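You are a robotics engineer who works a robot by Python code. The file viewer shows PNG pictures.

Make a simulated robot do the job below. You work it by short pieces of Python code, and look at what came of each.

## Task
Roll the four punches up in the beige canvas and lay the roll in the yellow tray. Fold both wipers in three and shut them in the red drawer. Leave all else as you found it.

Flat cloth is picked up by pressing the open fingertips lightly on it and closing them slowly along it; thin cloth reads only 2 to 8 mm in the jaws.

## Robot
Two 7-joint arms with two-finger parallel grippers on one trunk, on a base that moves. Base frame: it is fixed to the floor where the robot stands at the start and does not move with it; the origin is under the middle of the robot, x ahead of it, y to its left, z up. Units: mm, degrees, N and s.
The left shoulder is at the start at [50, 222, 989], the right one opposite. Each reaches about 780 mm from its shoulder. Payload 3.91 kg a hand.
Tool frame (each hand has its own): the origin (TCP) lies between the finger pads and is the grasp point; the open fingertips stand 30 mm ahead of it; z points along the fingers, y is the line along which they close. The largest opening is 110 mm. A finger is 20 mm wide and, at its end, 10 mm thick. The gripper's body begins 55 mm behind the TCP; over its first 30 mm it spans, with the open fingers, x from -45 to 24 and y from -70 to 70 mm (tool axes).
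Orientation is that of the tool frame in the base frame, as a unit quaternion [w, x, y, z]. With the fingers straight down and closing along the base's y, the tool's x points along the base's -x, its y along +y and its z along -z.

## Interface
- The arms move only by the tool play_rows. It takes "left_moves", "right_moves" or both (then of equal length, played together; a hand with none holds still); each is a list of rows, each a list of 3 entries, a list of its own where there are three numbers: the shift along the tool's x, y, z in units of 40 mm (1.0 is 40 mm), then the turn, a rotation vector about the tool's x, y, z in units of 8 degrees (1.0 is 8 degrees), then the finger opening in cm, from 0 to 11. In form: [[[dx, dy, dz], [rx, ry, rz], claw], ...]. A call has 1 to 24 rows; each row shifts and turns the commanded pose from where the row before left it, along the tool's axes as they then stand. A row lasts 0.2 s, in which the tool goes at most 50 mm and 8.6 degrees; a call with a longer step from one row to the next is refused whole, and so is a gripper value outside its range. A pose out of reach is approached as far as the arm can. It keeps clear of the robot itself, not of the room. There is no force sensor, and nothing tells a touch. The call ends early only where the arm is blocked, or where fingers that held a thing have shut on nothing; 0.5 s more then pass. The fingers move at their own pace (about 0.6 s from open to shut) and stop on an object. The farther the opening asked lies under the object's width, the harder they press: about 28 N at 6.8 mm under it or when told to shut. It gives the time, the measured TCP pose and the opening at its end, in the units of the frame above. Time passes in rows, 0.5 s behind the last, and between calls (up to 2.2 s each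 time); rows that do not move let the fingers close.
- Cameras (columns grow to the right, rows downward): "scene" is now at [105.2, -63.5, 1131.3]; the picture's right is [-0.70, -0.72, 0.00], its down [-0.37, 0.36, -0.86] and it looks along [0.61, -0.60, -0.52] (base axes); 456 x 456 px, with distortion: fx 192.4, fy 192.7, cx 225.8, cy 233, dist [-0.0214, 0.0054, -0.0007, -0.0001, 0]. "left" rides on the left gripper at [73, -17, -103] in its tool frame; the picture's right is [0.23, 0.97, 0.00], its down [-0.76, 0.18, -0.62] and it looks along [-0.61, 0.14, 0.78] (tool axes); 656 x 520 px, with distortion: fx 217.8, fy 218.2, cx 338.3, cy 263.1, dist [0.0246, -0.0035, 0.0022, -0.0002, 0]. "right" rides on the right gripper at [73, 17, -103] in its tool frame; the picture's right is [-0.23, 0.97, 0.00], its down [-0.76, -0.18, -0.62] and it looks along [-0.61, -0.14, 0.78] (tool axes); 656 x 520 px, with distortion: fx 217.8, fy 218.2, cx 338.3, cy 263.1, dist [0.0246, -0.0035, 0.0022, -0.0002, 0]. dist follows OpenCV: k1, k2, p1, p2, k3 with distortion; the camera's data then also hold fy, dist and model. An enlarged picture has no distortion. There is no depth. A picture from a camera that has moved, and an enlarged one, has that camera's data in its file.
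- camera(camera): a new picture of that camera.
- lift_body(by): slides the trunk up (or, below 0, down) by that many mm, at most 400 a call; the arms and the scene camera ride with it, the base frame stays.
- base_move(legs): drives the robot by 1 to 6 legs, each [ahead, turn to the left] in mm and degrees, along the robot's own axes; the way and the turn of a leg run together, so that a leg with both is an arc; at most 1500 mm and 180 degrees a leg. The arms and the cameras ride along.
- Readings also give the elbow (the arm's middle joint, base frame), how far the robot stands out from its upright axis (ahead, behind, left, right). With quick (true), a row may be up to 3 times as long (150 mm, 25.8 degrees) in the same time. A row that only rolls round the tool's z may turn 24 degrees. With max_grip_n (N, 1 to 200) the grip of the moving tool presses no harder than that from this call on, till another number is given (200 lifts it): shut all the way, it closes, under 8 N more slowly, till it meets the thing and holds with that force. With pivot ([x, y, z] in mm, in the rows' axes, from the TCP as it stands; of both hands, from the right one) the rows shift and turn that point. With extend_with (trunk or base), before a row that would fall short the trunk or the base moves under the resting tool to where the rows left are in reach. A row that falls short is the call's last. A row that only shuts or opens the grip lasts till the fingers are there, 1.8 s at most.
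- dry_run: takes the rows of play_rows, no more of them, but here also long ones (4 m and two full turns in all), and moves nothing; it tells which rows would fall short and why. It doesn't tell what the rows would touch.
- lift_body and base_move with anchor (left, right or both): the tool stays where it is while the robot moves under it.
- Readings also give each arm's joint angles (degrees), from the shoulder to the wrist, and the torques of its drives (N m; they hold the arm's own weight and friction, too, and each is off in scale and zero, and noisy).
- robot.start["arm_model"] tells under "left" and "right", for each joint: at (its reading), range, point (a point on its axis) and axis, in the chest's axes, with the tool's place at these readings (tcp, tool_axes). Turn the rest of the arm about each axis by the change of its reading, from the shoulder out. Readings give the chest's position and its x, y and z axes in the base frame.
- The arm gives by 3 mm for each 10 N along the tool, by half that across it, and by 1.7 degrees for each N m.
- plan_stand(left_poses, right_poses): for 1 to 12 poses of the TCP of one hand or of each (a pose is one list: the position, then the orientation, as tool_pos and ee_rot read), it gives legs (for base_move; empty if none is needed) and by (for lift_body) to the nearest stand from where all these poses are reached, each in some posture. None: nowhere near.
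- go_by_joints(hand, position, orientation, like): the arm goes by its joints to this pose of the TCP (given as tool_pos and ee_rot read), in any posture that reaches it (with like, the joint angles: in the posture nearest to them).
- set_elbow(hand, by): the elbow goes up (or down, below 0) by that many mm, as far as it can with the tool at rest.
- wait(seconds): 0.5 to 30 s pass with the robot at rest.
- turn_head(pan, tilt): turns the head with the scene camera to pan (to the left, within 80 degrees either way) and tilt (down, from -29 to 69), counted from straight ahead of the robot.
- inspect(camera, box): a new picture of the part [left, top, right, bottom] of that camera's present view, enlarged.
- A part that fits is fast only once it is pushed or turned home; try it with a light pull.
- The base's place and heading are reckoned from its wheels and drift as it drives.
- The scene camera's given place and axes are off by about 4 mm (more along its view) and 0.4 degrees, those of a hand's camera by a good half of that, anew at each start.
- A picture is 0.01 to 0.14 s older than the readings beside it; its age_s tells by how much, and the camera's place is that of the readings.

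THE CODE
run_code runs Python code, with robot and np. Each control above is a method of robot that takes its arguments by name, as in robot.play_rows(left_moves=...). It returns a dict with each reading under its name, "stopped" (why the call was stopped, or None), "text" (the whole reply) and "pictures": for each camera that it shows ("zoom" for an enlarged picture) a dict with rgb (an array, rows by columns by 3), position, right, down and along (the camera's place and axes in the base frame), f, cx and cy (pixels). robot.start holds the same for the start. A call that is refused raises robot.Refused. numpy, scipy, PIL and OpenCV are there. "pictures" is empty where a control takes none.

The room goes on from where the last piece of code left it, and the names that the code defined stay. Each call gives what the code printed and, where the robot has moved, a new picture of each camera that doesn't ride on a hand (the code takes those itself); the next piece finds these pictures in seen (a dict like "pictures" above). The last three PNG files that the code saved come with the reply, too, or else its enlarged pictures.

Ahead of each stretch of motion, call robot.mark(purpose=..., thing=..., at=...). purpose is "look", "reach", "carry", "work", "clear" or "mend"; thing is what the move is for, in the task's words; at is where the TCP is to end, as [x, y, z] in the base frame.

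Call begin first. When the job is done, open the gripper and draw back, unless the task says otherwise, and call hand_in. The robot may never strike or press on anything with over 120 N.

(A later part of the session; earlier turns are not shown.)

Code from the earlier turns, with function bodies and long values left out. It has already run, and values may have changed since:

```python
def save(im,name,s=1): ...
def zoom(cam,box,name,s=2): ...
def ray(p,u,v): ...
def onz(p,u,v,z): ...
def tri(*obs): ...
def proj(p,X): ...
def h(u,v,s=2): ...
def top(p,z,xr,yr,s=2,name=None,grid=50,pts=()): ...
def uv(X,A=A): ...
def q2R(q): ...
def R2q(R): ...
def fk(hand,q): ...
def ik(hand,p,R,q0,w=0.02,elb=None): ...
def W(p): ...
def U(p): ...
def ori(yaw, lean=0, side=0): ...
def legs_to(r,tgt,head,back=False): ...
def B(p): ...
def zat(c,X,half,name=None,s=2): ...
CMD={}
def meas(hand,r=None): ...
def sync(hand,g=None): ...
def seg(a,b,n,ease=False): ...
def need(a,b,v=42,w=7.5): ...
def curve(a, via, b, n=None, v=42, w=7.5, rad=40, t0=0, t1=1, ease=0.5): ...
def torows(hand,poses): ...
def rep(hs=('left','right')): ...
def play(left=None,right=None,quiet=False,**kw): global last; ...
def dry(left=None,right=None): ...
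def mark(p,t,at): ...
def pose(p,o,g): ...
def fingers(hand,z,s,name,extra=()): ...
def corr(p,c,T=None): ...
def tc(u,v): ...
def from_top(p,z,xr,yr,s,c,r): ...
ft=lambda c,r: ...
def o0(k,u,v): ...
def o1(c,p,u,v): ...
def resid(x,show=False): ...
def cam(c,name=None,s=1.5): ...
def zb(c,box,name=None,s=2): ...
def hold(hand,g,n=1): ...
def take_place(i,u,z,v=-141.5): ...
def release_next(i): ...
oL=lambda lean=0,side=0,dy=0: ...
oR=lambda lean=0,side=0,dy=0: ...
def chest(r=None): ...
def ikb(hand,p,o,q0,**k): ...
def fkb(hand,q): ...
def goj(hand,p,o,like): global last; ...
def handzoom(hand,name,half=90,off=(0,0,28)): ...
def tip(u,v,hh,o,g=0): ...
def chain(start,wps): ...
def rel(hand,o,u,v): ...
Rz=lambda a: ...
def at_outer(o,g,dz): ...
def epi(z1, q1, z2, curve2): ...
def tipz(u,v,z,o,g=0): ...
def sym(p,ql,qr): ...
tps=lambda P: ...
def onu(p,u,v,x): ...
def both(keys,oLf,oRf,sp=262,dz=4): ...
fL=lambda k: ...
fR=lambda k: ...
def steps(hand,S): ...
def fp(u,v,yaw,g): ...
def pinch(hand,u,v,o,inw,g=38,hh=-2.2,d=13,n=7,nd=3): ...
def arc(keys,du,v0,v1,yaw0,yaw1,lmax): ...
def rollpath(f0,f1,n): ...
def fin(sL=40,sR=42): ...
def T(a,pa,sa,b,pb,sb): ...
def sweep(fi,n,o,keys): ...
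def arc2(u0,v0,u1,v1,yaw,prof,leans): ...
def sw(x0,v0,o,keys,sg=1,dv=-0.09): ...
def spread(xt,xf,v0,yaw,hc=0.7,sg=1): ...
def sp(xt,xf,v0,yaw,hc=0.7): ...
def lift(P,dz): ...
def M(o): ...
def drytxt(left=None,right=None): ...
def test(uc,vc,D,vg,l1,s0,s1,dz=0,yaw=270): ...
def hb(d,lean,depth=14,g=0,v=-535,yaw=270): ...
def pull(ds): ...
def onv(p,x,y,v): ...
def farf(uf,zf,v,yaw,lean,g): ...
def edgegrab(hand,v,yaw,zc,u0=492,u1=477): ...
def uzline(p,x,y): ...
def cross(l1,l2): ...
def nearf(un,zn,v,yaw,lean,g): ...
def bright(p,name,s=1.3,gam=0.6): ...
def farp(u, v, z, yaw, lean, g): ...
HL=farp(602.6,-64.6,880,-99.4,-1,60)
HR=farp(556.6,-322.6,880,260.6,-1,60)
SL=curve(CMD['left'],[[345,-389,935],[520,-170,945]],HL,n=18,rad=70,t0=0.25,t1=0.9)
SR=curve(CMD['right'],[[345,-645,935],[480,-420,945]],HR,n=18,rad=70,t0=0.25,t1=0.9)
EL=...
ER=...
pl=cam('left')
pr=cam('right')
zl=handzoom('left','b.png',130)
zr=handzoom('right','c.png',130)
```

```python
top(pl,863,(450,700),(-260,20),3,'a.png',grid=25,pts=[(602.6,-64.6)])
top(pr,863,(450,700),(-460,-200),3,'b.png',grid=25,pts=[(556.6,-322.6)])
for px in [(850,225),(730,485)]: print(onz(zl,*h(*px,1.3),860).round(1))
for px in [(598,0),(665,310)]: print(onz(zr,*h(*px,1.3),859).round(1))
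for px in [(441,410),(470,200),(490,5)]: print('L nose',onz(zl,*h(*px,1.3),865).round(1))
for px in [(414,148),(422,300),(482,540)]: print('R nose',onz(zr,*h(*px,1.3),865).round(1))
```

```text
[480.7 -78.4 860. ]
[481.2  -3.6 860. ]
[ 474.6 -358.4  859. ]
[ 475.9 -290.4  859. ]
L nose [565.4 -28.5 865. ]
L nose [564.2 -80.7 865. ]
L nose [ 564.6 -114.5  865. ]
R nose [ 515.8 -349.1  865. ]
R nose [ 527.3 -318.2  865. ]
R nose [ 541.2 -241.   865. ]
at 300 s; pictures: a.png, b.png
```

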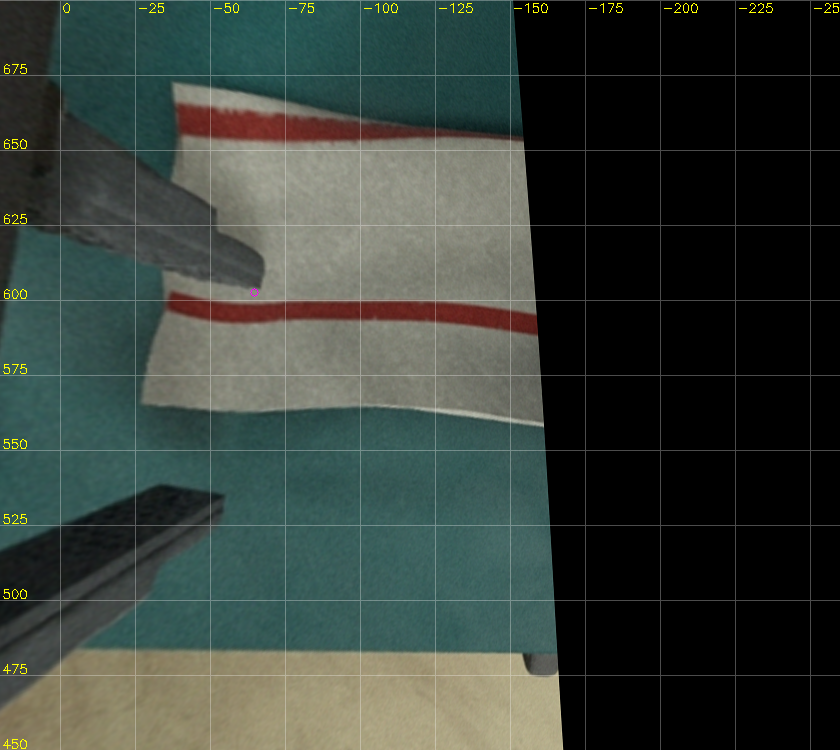

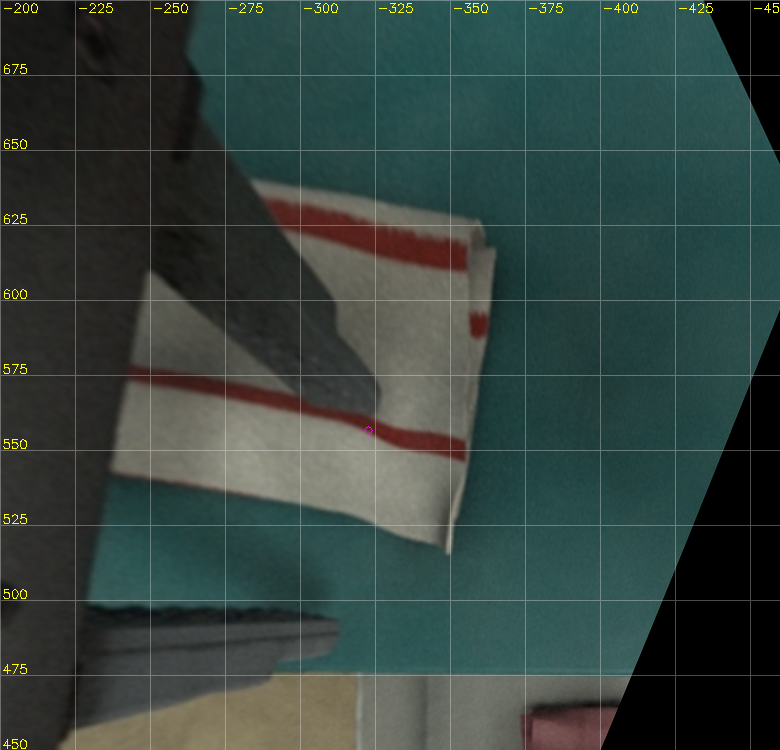

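```python
PL=farp(602.6,-64.6,861.9,-99.4,-1.5,60);PR=farp(557.5,-322.6,861.9,260.6,-1.5,60)
QL=farp(483.5,-66,861.9,-91,-1.5,60);QR=farp(478.5,-327.6,861.9,269,-1.5,60)
SL=chain(CMD['left'],[(lift(PL,5),1),(PL,1)])+curve(PL,[],QL,n=9,ease=0.7)
SR=chain(CMD['right'],[(lift(PR,5),1),(PR,1)])+curve(PR,[],QR,n=9,ease=0.7)
print(drytxt(left=SL,right=SR))
mark('work','striped wiper',QR[0])
play(left=SL,right=SR)
pl=cam('left');pr=cam('right')
zl=handzoom('left','b.png',130); zr=handzoom('right','c.png',110)
z=zat('scene',(480,-200,863),70,'a.png',1.5)
```

```text
11 rows: every row is in reach
left at [453.3 -65.6 894.3] err [-1.  -0.1  1.6] [ 0.3 -0.2 -0.2] w 59.7 q [100.5, 77.0, -122.5, 102.6, -92.3, 69.0, -66.3] tq [5.59, -0.78, 4.61, 0.91, 0.19, 0.33, 0.03] elb [ 208.   28. 1194.]
right at [ 448.6 -327.9  893.3] err [-0.7 -0.8  0.6] [-0.  -0.5 -0.3] w 59.3 q [75.0, -13.7, -93.8, 68.8, 77.4, -84.8, -4.6] tq [11.21, -3.22, 4.29, 1.44, 0.35, -0.05, -0.03] elb [ 403. -610. 1115.]
t 303.0 chest [  77.9 -481.3 1189.4] stopped None
at 303 s; pictures: scene, b.png, c.png, a.png
```

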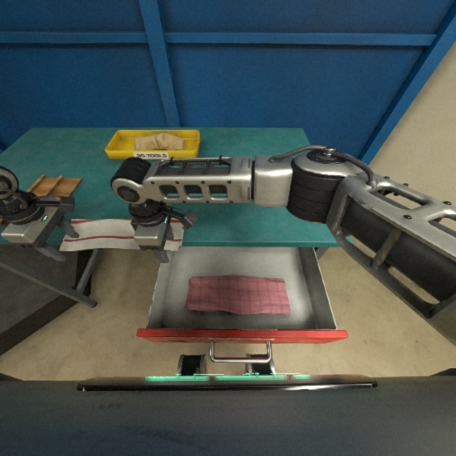

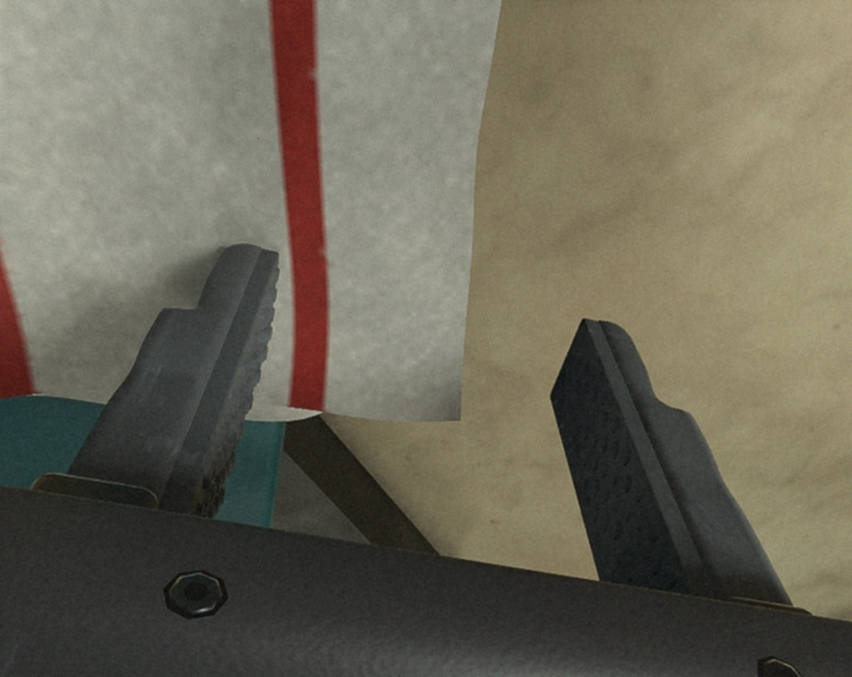

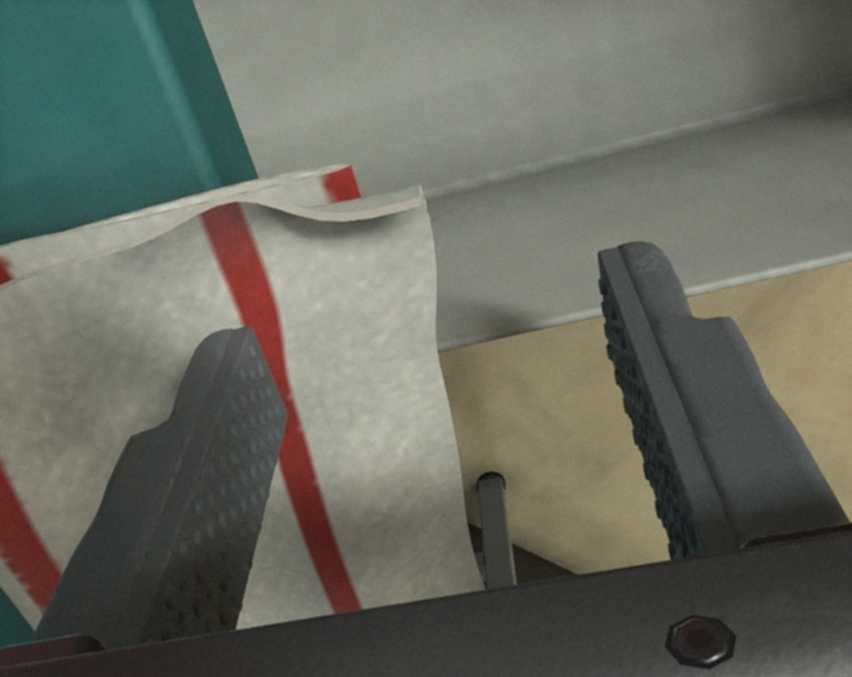

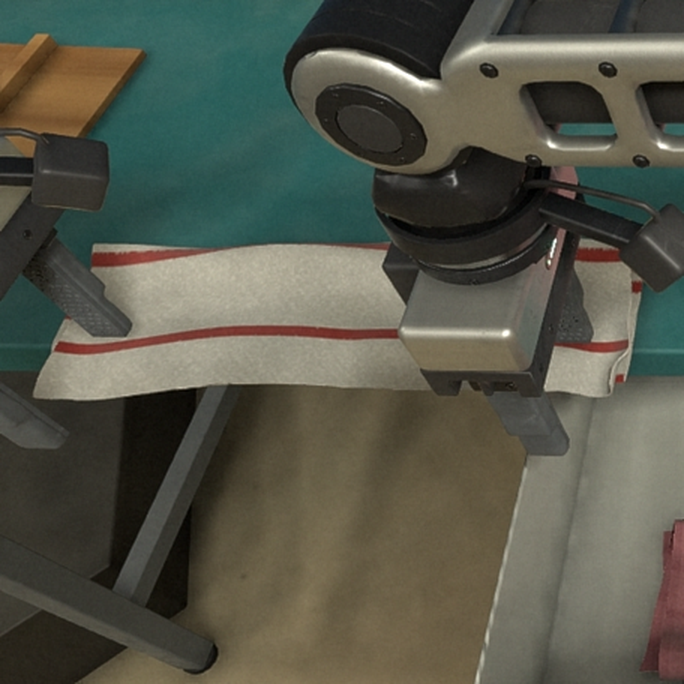

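```python
z1=zat('left',(472,-32,862),40,'a.png',1.3)
z2=zat('right',(462,-352,862),40,'b.png',1.3)
z3=zat('scene',(470,-60,862),20,'c.png',1.6)
for px in [(322,412),(250,418),(461,420),(283,423),(275,520)]: print('L',px,onz(zl,*h(*px,1.3),862).round(1))
for px in [(352,167),(422,188),(440,350),(205,175),(255,175)]: print('R',px,onz(zr,*h(*px,1.3),862).round(1))
```

```text
L (322, 412) [470.9 -39.9 862. ]
L (250, 418) [486.5 -35.1 862. ]
L (461, 420) [439.6 -43.7 862. ]
L (283, 423) [479.1 -35.2 862. ]
L (275, 520) [478.1  -4.3 862. ]
R (352, 167) [ 452.1 -358.7  862. ]
R (422, 188) [ 442.2 -352.7  862. ]
R (440, 350) [ 446.7 -323.3  862. ]
R (205, 175) [ 474.9 -363.4  862. ]
R (255, 175) [ 467.3 -361.4  862. ]
at 303 s; pictures: a.png, b.png, c.png
```

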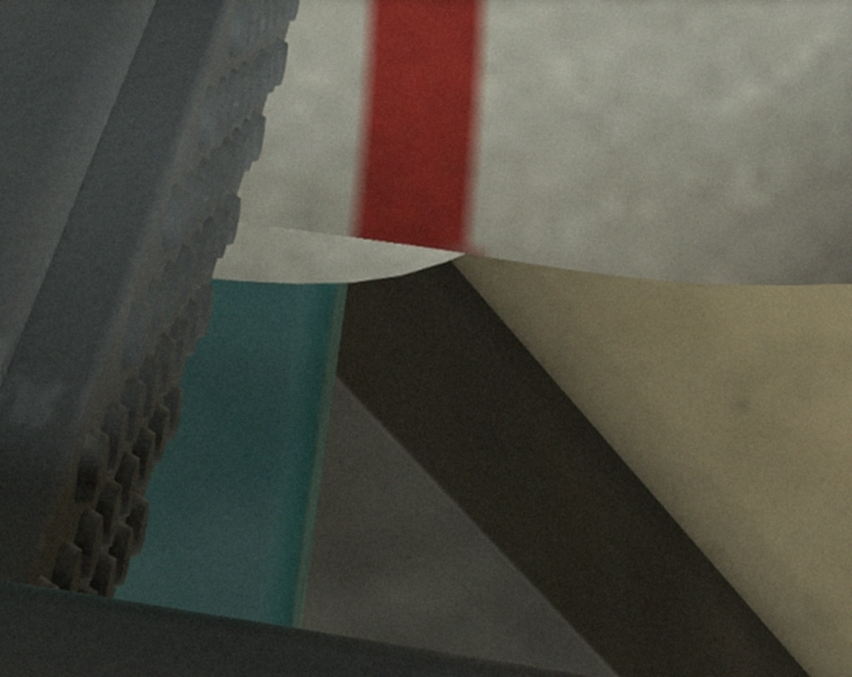

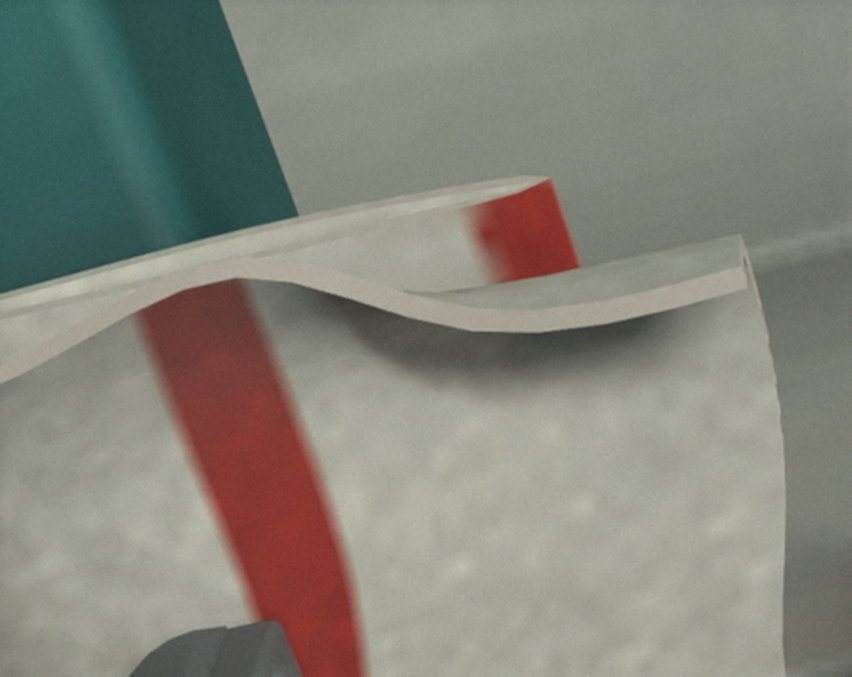

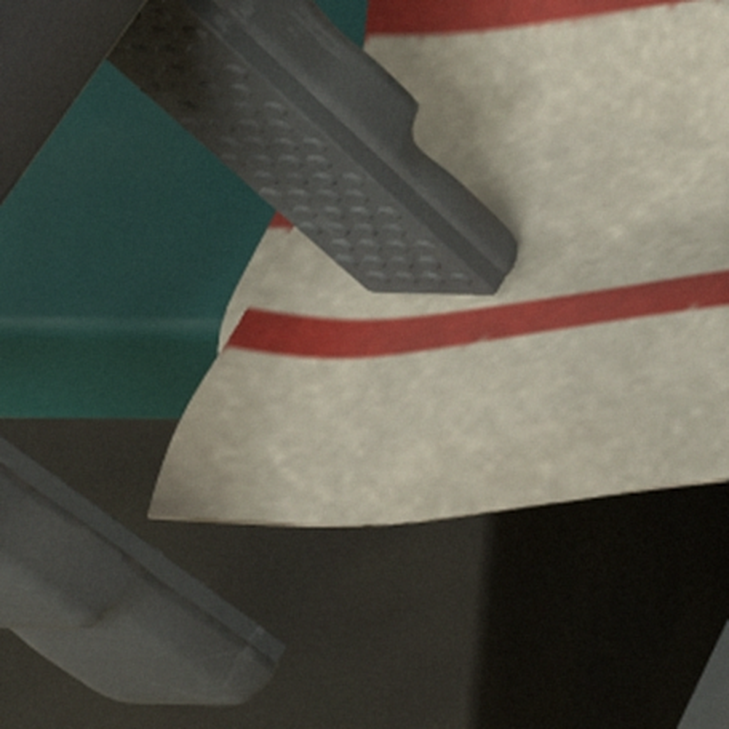

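```python
eL,eR=479.3,475.2
def tilt(e,v,yaw):
    S=[farf(e+3,869,v,yaw,1,62)]
    for i in range(1,7):
        f=i/6; S.append(farf(e+3+6*f*f,871+3*f,v,yaw,1+41*f,62+10*f))
    S+= [nearf(e-28,825,v,yaw,42,74),nearf(e-12,826,v,yaw,42,74),nearf(e-7,832,v,yaw,42,68)]
    return S
def shut(e,v,yaw):
    return [nearf(e+du,z,v,yaw,42,g) for du,z,g in [(-7,839,58),(-7,846,47),(-7,852,36),(-6.5,857,26),(-5,861,16),(-3,863,6),(-2,863.5,0)]]
SL=tilt(eL,-66,-91);SR=tilt(eR,-327.6,269)
print(steps('left',SL));print(steps('right',SR))
print(drytxt(left=SL+shut(eL,-66,-91),right=SR+shut(eR,-327.6,269)))
```

```text
[(6.8, 2.5), (4.2, 6.8), (5.1, 6.8), (5.1, 6.8), (5.1, 6.8), (5.3, 6.8), (5.7, 6.8), (17.3, 0.0), (16.0, 0.0), (4.9, 0.0)]
[(6.4, 2.5), (4.2, 6.8), (5.1, 6.8), (5.1, 6.8), (5.1, 6.8), (5.3, 6.8), (5.7, 6.8), (17.3, 0.0), (16.0, 0.0), (4.9, 0.0)]
17 rows: every row is in reach
at 303 s; pictures: scene
```

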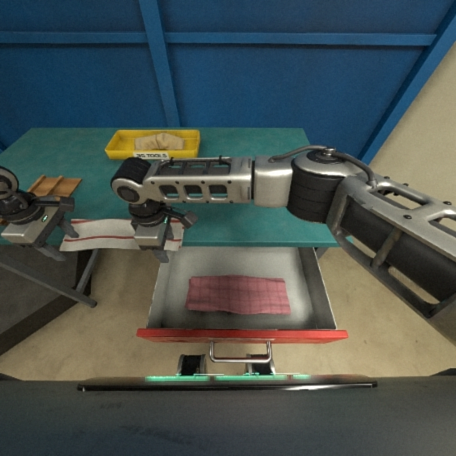

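```python
mark('reach','striped wiper',SR[-1][0])
play(left=SL,right=SR)
zl=handzoom('left','b.png',110); zr=handzoom('right','c.png',110)
z=zat('scene',(480,-200,863),70,'a.png',1.5)
```

```text
left at [476.5 -66.  877.3] err [-1.  -0.   0.3] [-0.2 -0.1 -0.2] w 67.7 q [90.0, 91.5, -126.6, 116.9, -155.0, 27.6, -24.7] tq [3.86, 0.51, 4.85, 1.7, -0.3, -0.23, 0.06] elb [ 132.   40. 1177.]
right at [ 472.8 -328.   877.1] err [-0.6 -0.4  0.1] [0.1 0.1 0. ] w 68.3 q [76.6, -17.2, -112.3, 83.3, 38.3, -85.5, 25.1] tq [11.7, -1.84, 4.92, 0.58, -0.63, -0.25, -0.03] elb [ 399. -595. 1117.]
t 305.5 chest [  78.2 -480.9 1188.7] stopped None
at 306 s; pictures: scene, b.png, c.png, a.png
```

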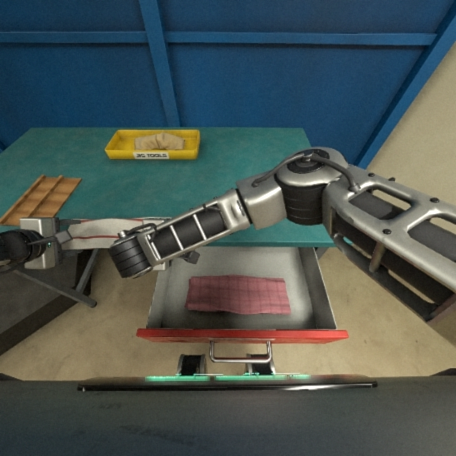

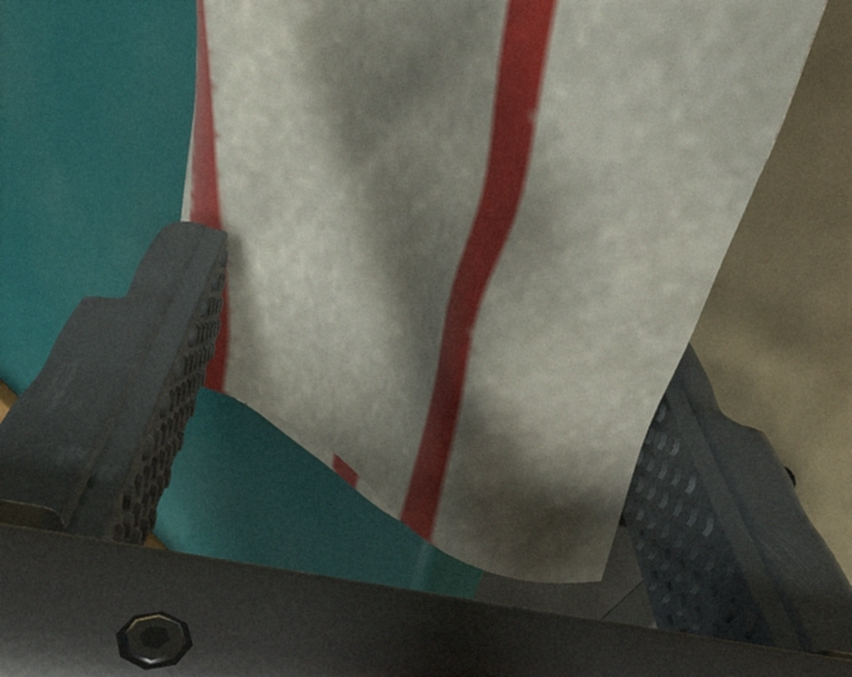

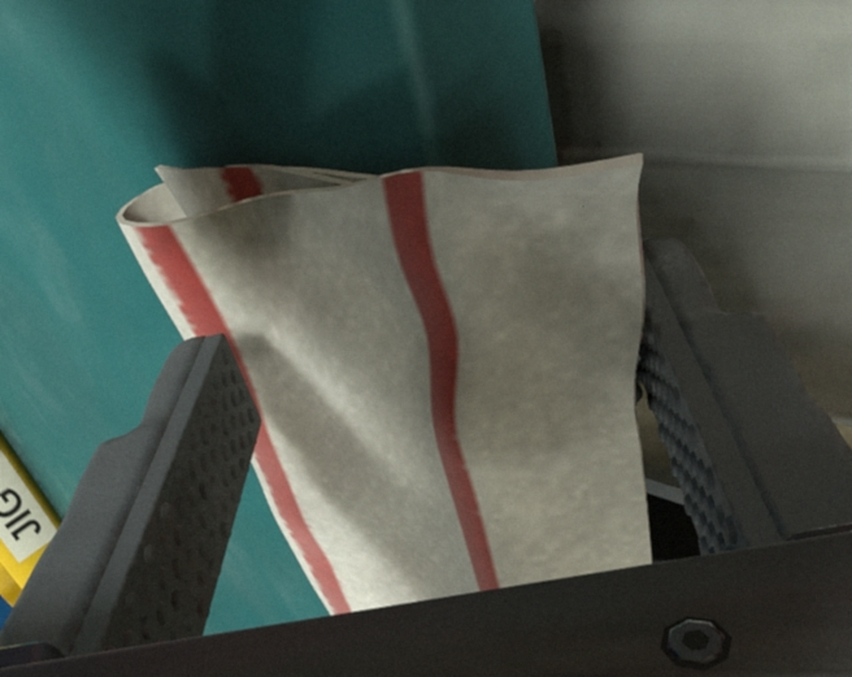

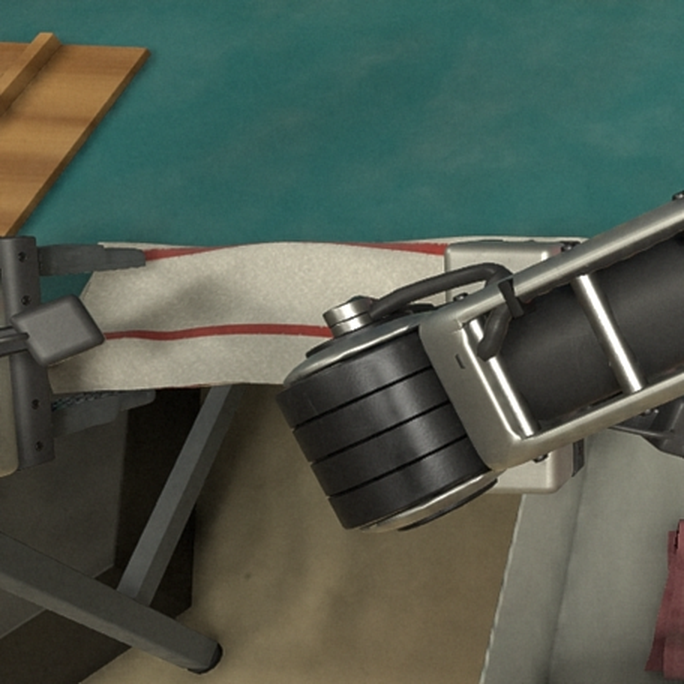

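```python
def shut(e,v,yaw):
    return [nearf(e+du,z,v,yaw,42,g) for du,z,g in [(-7,840,68),(-7,848,61),(-7,855,51),(-6.5,860,39),(-5,863,27),(-3,864,15),(-1.5,864.5,0),(-1.5,864.5,0)]]
SL=shut(eL,-66,-91);SR=shut(eR,-327.6,269)
print(steps('right',SR))
mark('reach','striped wiper',SR[-1][0])
play(left=SL,right=SR)
zl=handzoom('left','b.png',100); zr=handzoom('right','c.png',90)
z=zat('scene',(480,-200,863),70,'a.png',1.5)
```

```text
[(8.0, 0.0), (6.2, 0.0), (5.2, 0.0), (4.1, 0.0), (3.1, 0.0), (3.9, 0.0), (6.1, 0.0), (0.0, 0.0)]
left at [457.6 -66.3 890.9] err [-0.2 -0.3  4.1] [ 0.  -0.8 -0.3] w 3.9 q [89.9, 97.0, -125.0, 121.3, -153.4, 28.5, -29.3] tq [0.63, 0.81, 2.25, 1.73, 0.23, 0.13, 0.06] elb [ 104.   39. 1178.]
right at [ 453.7 -328.6  888.6] err [ 0.1 -1.   1.8] [ 0.3 -0.5  0.2] w 3.2 q [77.0, -17.5, -111.4, 87.3, 38.2, -89.3, 27.1] tq [8.25, -2.74, 3.86, 0.79, 0.16, 0.05, 0.04] elb [ 399. -594. 1119.]
t 307.3 chest [  77.6 -481.5 1188.9] stopped None
at 307 s; pictures: scene, b.png, c.png, a.png
```

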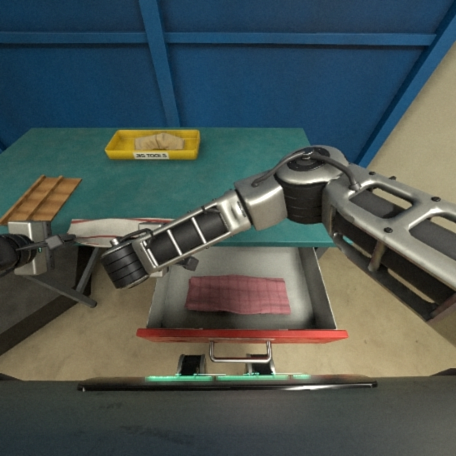

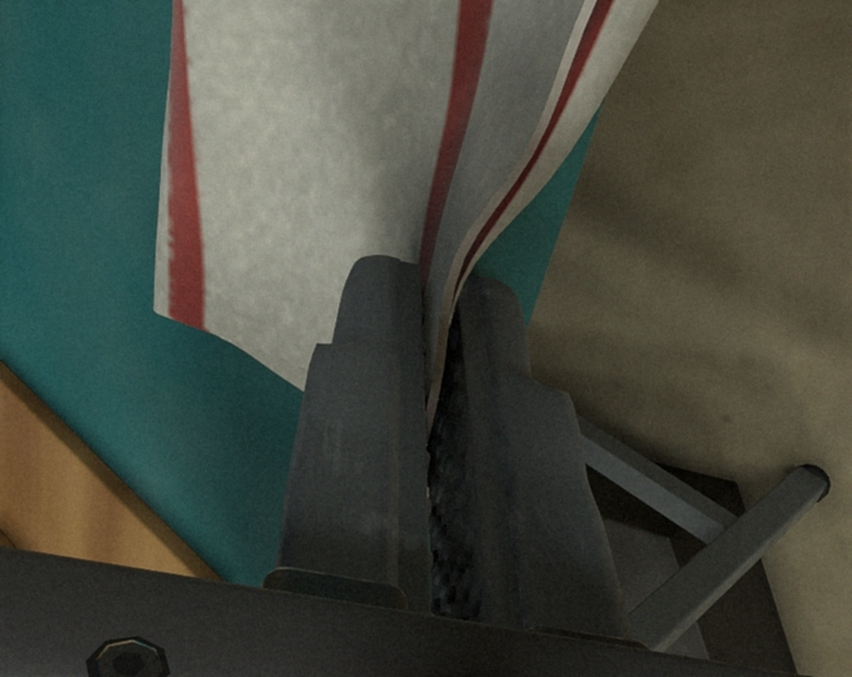

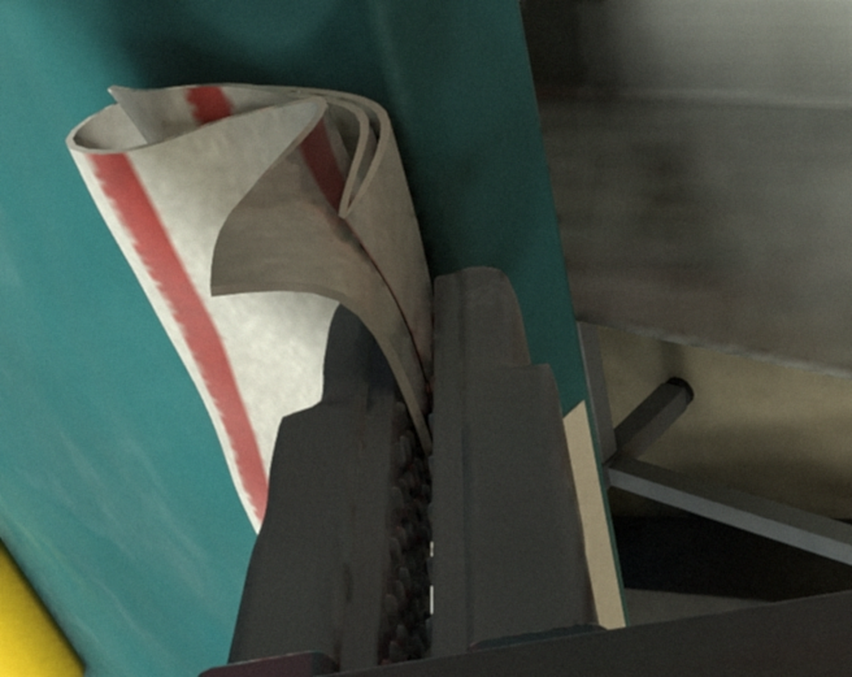

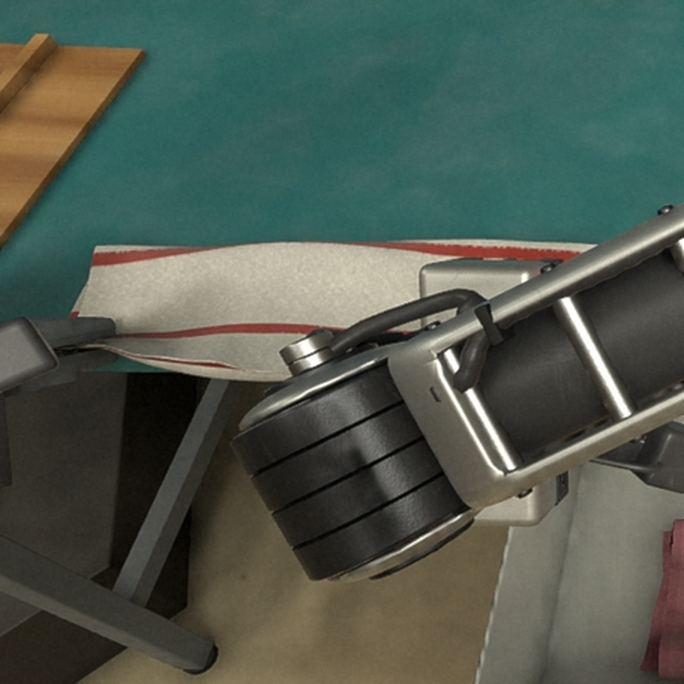

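```python
TL=tipz(420,-385,835,ori(-90,24,0),0);TR=tipz(420,-647,835,ori(270,24,0),0)
a=CMD['left'][0];b=CMD['right'][0]
SL=curve(CMD['left'],[[445,-70,975],[408,-385,965]],TL,n=22,rad=70,t0=0.03,t1=0.35,ease=0.8)
SR=curve(CMD['right'],[[441,-332,975],[408,-647,965]],TR,n=22,rad=70,t0=0.03,t1=0.35,ease=0.8)
print(steps('left',SL))
for P,Q in zip(SL,SR): print(tps(P).round(),np.linalg.norm(tps(P)-tps(Q)).round(1),end='; ')
print(drytxt(left=SL,right=SR))
```

```text
[(6.4, 0.0), (10.5, 0.4), (14.3, 1.7), (17.5, 2.2), (20.3, 2.5), (22.7, 2.8), (24.9, 3.1), (26.7, 3.3), (27.9, 2.1), (28.8, 0.0), (29.2, 0.0), (29.2, 0.0), (28.8, 0.0), (27.9, 0.0), (26.6, 0.0), (24.8, 0.0), (22.8, 0.0), (20.4, 0.0), (17.6, 0.0), (14.3, 0.0), (10.5, 0.0), (6.4, 0.0)]
[477. -66. 871.] 261.7; [475. -67. 881.] 261.7; [472. -68. 895.] 261.8; [469. -71. 911.] 261.8; [464. -80. 928.] 261.9; [459. -98. 941.] 261.9; [ 454. -122.  946.] 261.9; [ 449. -148.  946.] 261.9; [ 445. -176.  944.] 261.9; [ 441. -204.  943.] 262.0; [ 438. -233.  942.] 262.0; [ 435. -262.  941.] 262.0; [ 431. -291.  941.] 262.0; [ 428. -319.  940.] 262.0; [ 425. -345.  935.] 262.0; [ 422. -366.  922.] 262.0; [ 421. -379.  903.] 262.0; [ 420. -384.  884.] 262.0; [ 420. -385.  866.] 262.0; [ 420. -385.  852.] 262.0; [ 420. -385.  841.] 262.0; [ 420. -385.  835.] 262.0; 22 rows: every row is in reach
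at 307 s; pictures: scene
```

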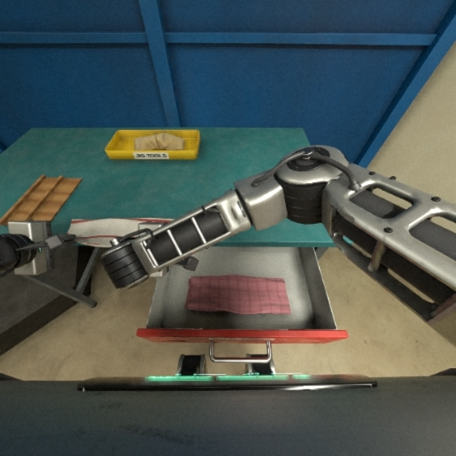

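```python
SL=curve(CMD['left'],[[432,-68,998],[408,-385,975]],TL,n=22,rad=60,t0=0.03,t1=0.35,ease=0.8)
SR=curve(CMD['right'],[[428,-330,998],[408,-647,975]],TR,n=22,rad=60,t0=0.03,t1=0.35,ease=0.8)
d=drytxt(left=SL,right=SR);print(d)
if 'every row' in d:
    mark('carry','striped wiper',TR[0])
    play(left=SL,right=SR)
    zl=handzoom('left','b.png',150); zr=handzoom('right','c.png',90)
    z=zat('scene',(420,-517,780),80,'a.png',1.5)
```

```text
22 rows: left hand would fall short: row 12 (row 12: joint 4 at its end (1 is at the shoulder); short by 22.0 mm and 0.0 degrees; the last pose is in reach with the trunk moved by -250.0 mm; with extend_with the robot looks for a place from which the rows are in reach)
at 307 s; pictures: scene
```

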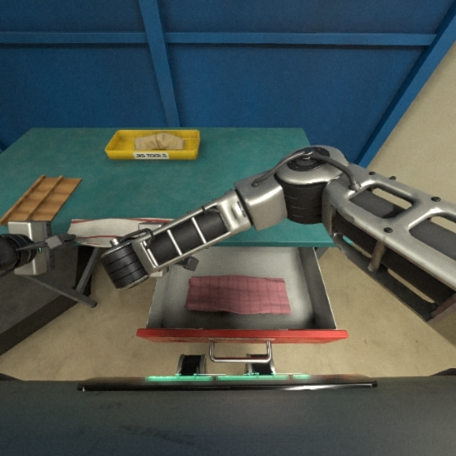

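```python
SL=curve(CMD['left'],[[444,-68,995],[432,-385,985]],TL,n=22,rad=60,t0=0.03,t1=0.35,ease=0.8)
SR=curve(CMD['right'],[[440,-330,995],[432,-647,985]],TR,n=22,rad=60,t0=0.03,t1=0.35,ease=0.8)
for P,Q in zip(SL,SR): print(tps(P).round(),end='; ')
d=drytxt(left=SL,right=SR);print(d)
if 'every row' in d:
    mark('carry','striped wiper',TR[0])
    play(left=SL,right=SR)
    zl=handzoom('left','b.png',150); zr=handzoom('right','c.png',90)
    z=zat('scene',(420,-517,780),80,'a.png',1.5)
```

```text
[477. -66. 871.]; [475. -66. 883.]; [473. -67. 898.]; [469. -67. 916.]; [465. -71. 937.]; [461. -86. 957.]; [ 457. -111.  966.]; [ 454. -140.  966.]; [ 452. -171.  964.]; [ 451. -203.  963.]; [ 450. -235.  962.]; [ 449. -267.  961.]; [ 447. -299.  960.]; [ 446. -330.  959.]; [ 444. -358.  952.]; [ 440. -377.  934.]; [ 435. -384.  910.]; [ 430. -385.  888.]; [ 427. -385.  869.]; [ 424. -385.  853.]; [ 421. -385.  842.]; [ 420. -385.  835.]; 22 rows: every row is in reach
left at [ 406.8 -384.9  863.2] err [-1.   0.1  0.8] [ 0.2 -0.2 -0.1] w 3.2 q [73.6, 33.2, -110.5, 130.1, -143.9, 83.7, 16.1] tq [7.92, 1.08, 4.35, 2.97, -0.23, 0.13, 0.04] elb [ 371. -109. 1108.]
right at [ 406.4 -647.6  861.7] err [-1.4 -0.6 -0.7] [-0.1 -0.2 -0.2] w 3.1 q [67.5, 52.5, -106.2, 135.9, 30.6, -78.8, 5.2] tq [9.16, 1.0, 3.92, 2.77, -0.27, -0.06, -0.08] elb [ 311. -925. 1108.]
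t 312.2 chest [  78.1 -481.  1188.4] stopped None
at 315 s; pictures: scene, b.png, c.png, a.png
```

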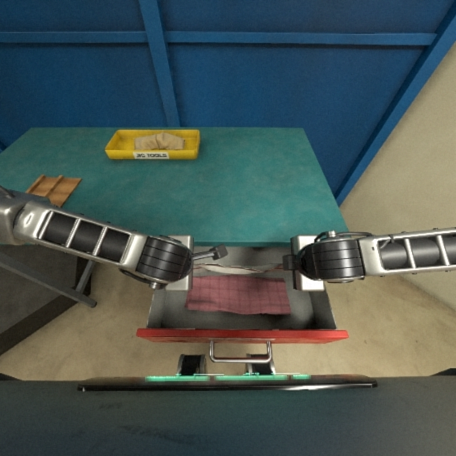

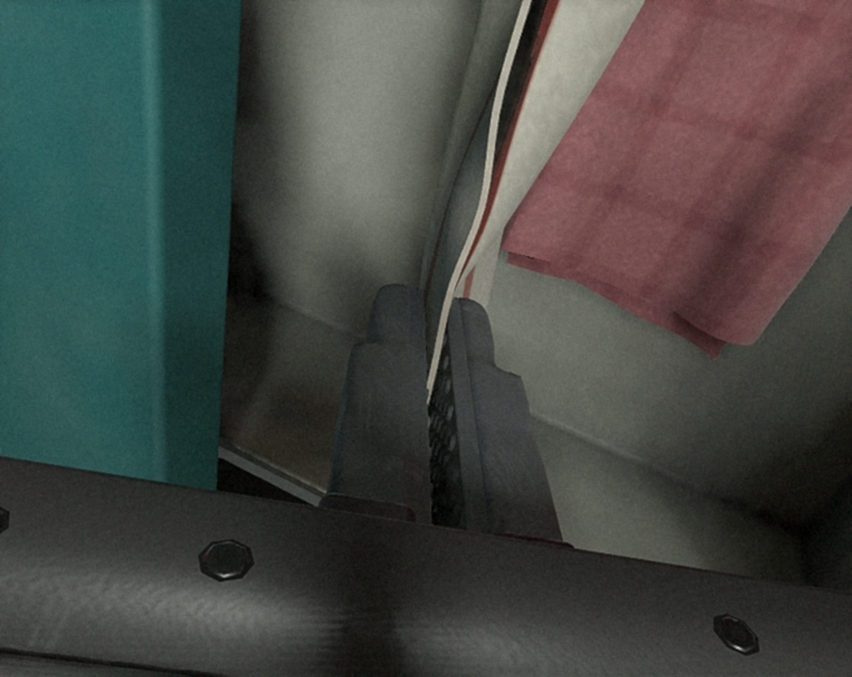

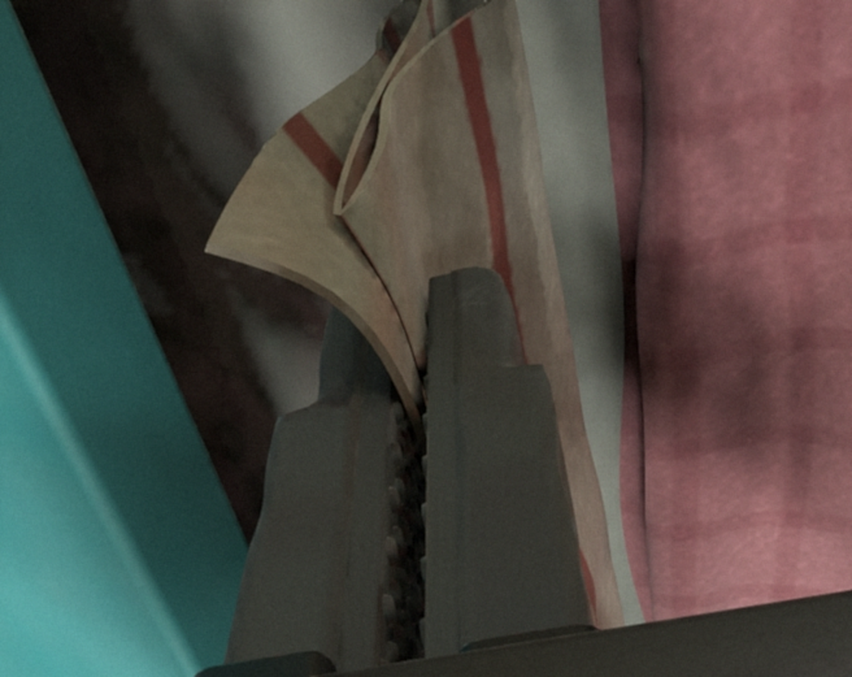

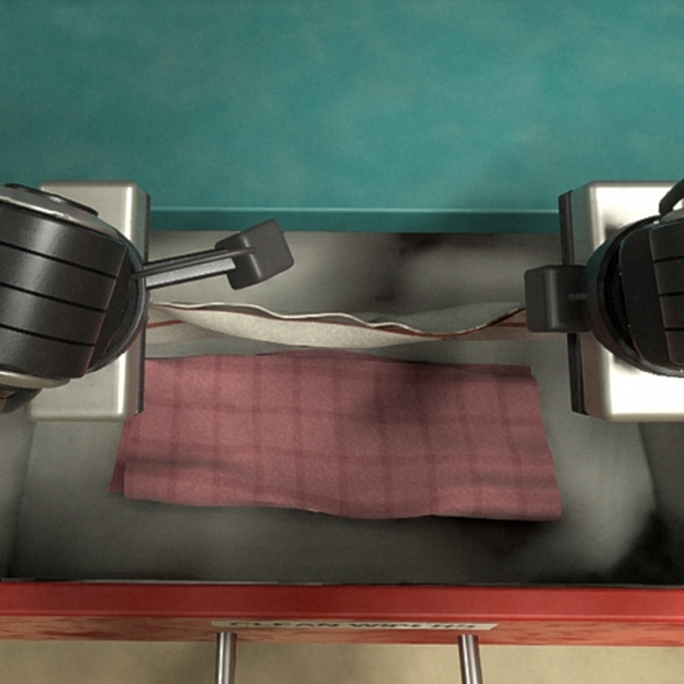

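```python
pr=cam('right');pl=cam('left')
zr=zat('right',(435,-672,790),60,'a.png',1.3)
bright(pl,'b.png',1.5); bright(pr,'c.png',1.5)
```

```text
at 315 s; pictures: a.png, b.png, c.png
```

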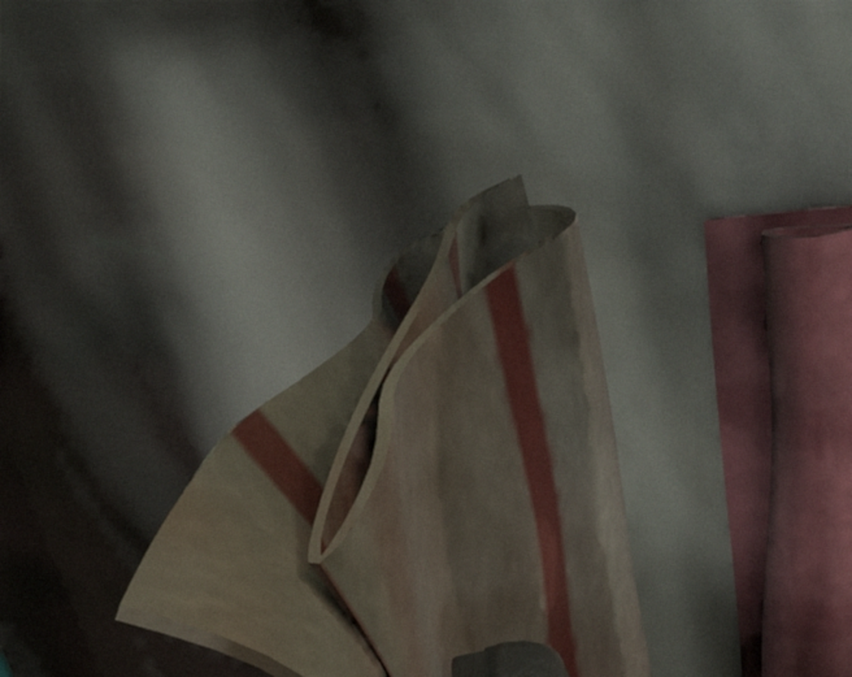

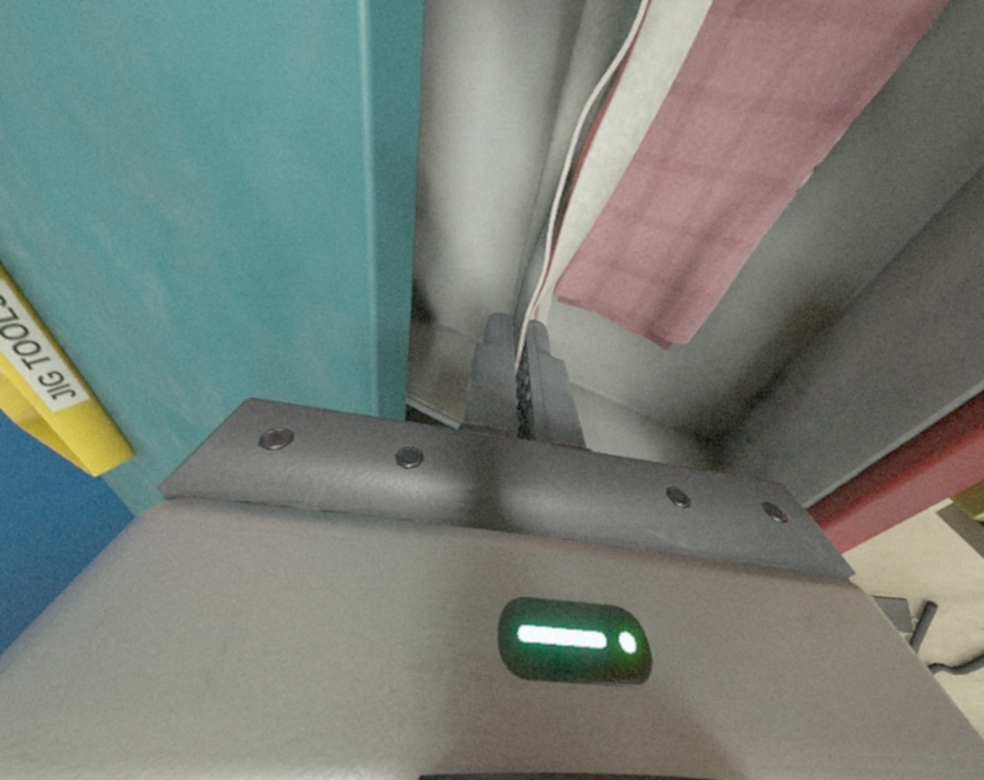

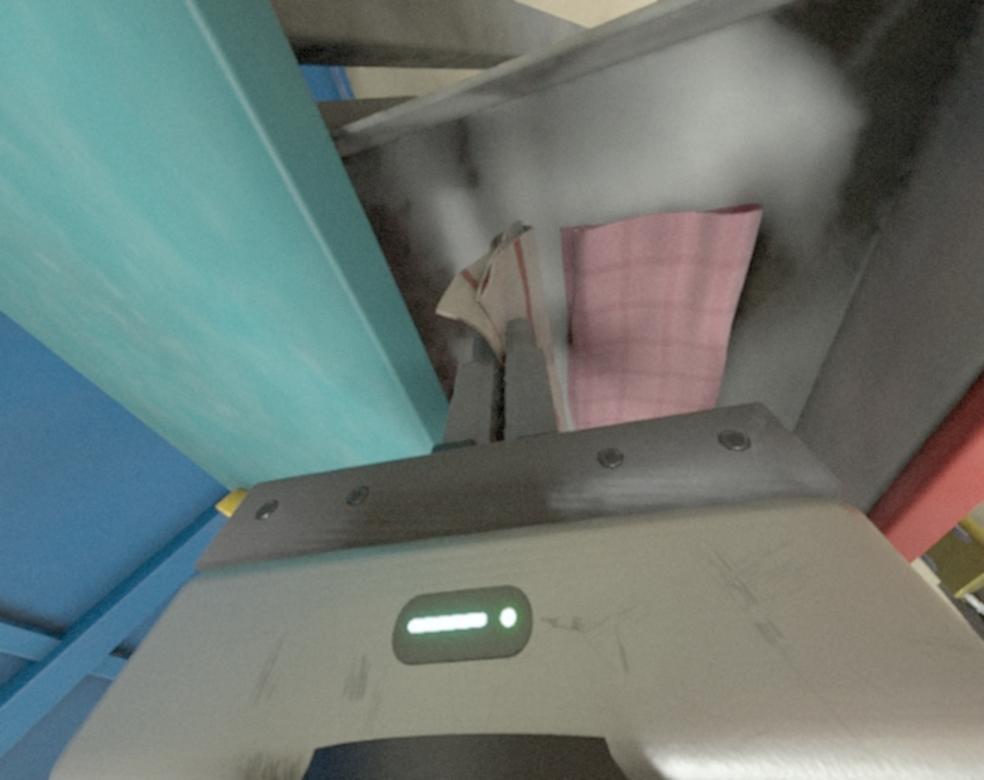

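```python
for v in (-676,-682):
  for px in [(118,620),(315,560),(385,375),(490,285),(575,212),(520,178),(440,232),(378,295),(240,425)]:
    print(v,px,np.round(onv(zr,*h(*px,1.3),v),0))
print(np.round(zr['position']),np.round(z['position']))
for px in [(150,357),(250,353),(330,347),(420,340),(520,339)]:
    print(px,[np.round(onz(z,*h(*px,1.5),zz)) for zz in (755,770)])
print('pink')
for px in [(706,222),(765,236)]: print(onz(zr,*h(*px,1.3),721).round())
```

```text
-676 (118, 620) [ 426. -676.  865.]
-676 (315, 560) [ 413. -676.  856.]
-676 (385, 375) [ 428. -676.  814.]
-676 (490, 285) [ 428. -676.  787.]
-676 (575, 212) [ 428. -676.  761.]
-676 (520, 178) [ 445. -676.  737.]
-676 (440, 232) [ 446. -676.  760.]
-676 (378, 295) [ 443. -676.  785.]
-676 (240, 425) [ 439. -676.  824.]
-682 (118, 620) [ 415. -682.  877.]
-682 (315, 560) [ 404. -682.  869.]
-682 (385, 375) [ 416. -682.  833.]
-682 (490, 285) [ 416. -682.  810.]
-682 (575, 212) [ 416. -682.  788.]
-682 (520, 178) [ 431. -682.  768.]
-682 (440, 232) [ 432. -682.  787.]
-682 (378, 295) [ 429. -682.  809.]
-682 (240, 425) [ 426. -682.  842.]
[ 347. -718.  950.] [ 195. -480. 1296.]
(150, 357) [array([ 419., -385.,  755.]), array([ 413., -388.,  770.])]
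(250, 353) [array([ 422., -455.,  755.]), array([ 416., -456.,  770.])]
(330, 347) [array([ 427., -512.,  755.]), array([ 420., -511.,  770.])]
(420, 340) [array([ 432., -576.,  755.]), array([ 425., -573.,  770.])]
(520, 339) [array([ 433., -648.,  755.]), array([ 426., -643.,  770.])]
pink
[ 425. -663.  721.]
[ 417. -660.  721.]
at 315 s; pictures: none, as the robot has not moved
```

```python
KQ=[(421,824,24),(421,812,24),(417,803,24),(406,794,24),(392,780,24),(377,763,23),(365,748,18),(356,737,13)]
SL=[tipz(u+1,-385,z_,ori(-90,le,0),0) for u,z_,le in KQ];SR=[tipz(u,-647,z_,ori(270,le,0),0) for u,z_,le in KQ]
d=drytxt(left=SL,right=SR);print(d)
if 'every row' in d:
    mark('carry','striped wiper',SR[-1][0])
    play(left=SL,right=SR)
    zl=handzoom('left','b.png',130); zr=handzoom('right','c.png',90)
    z=zat('scene',(400,-517,730),80,'a.png',1.5)
```

```text
8 rows: every row is in reach
left at [ 349.6 -384.1  767.2] err [-0.6  0.9  1. ] [-0.3  0.1  0. ] w 3.2 q [62.5, 30.9, -117.1, 121.2, -147.1, 74.4, 17.3] tq [7.32, 0.25, 3.95, 3.45, -0.06, 0.04, 0.01] elb [ 355. -119. 1058.]
right at [ 348.8 -647.5  766.7] err [-0.5 -0.5  0.5] [ 0.  -0.2 -0.3] w 3.1 q [56.7, 48.6, -112.6, 126.4, 26.9, -70.7, 7.5] tq [7.38, 1.2, 2.83, 3.88, -0.08, -0.09, -0.02] elb [ 304. -912. 1066.]
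t 316.7 chest [  77.9 -480.8 1188.4] stopped None
at 318 s; pictures: scene, b.png, c.png, a.png
```

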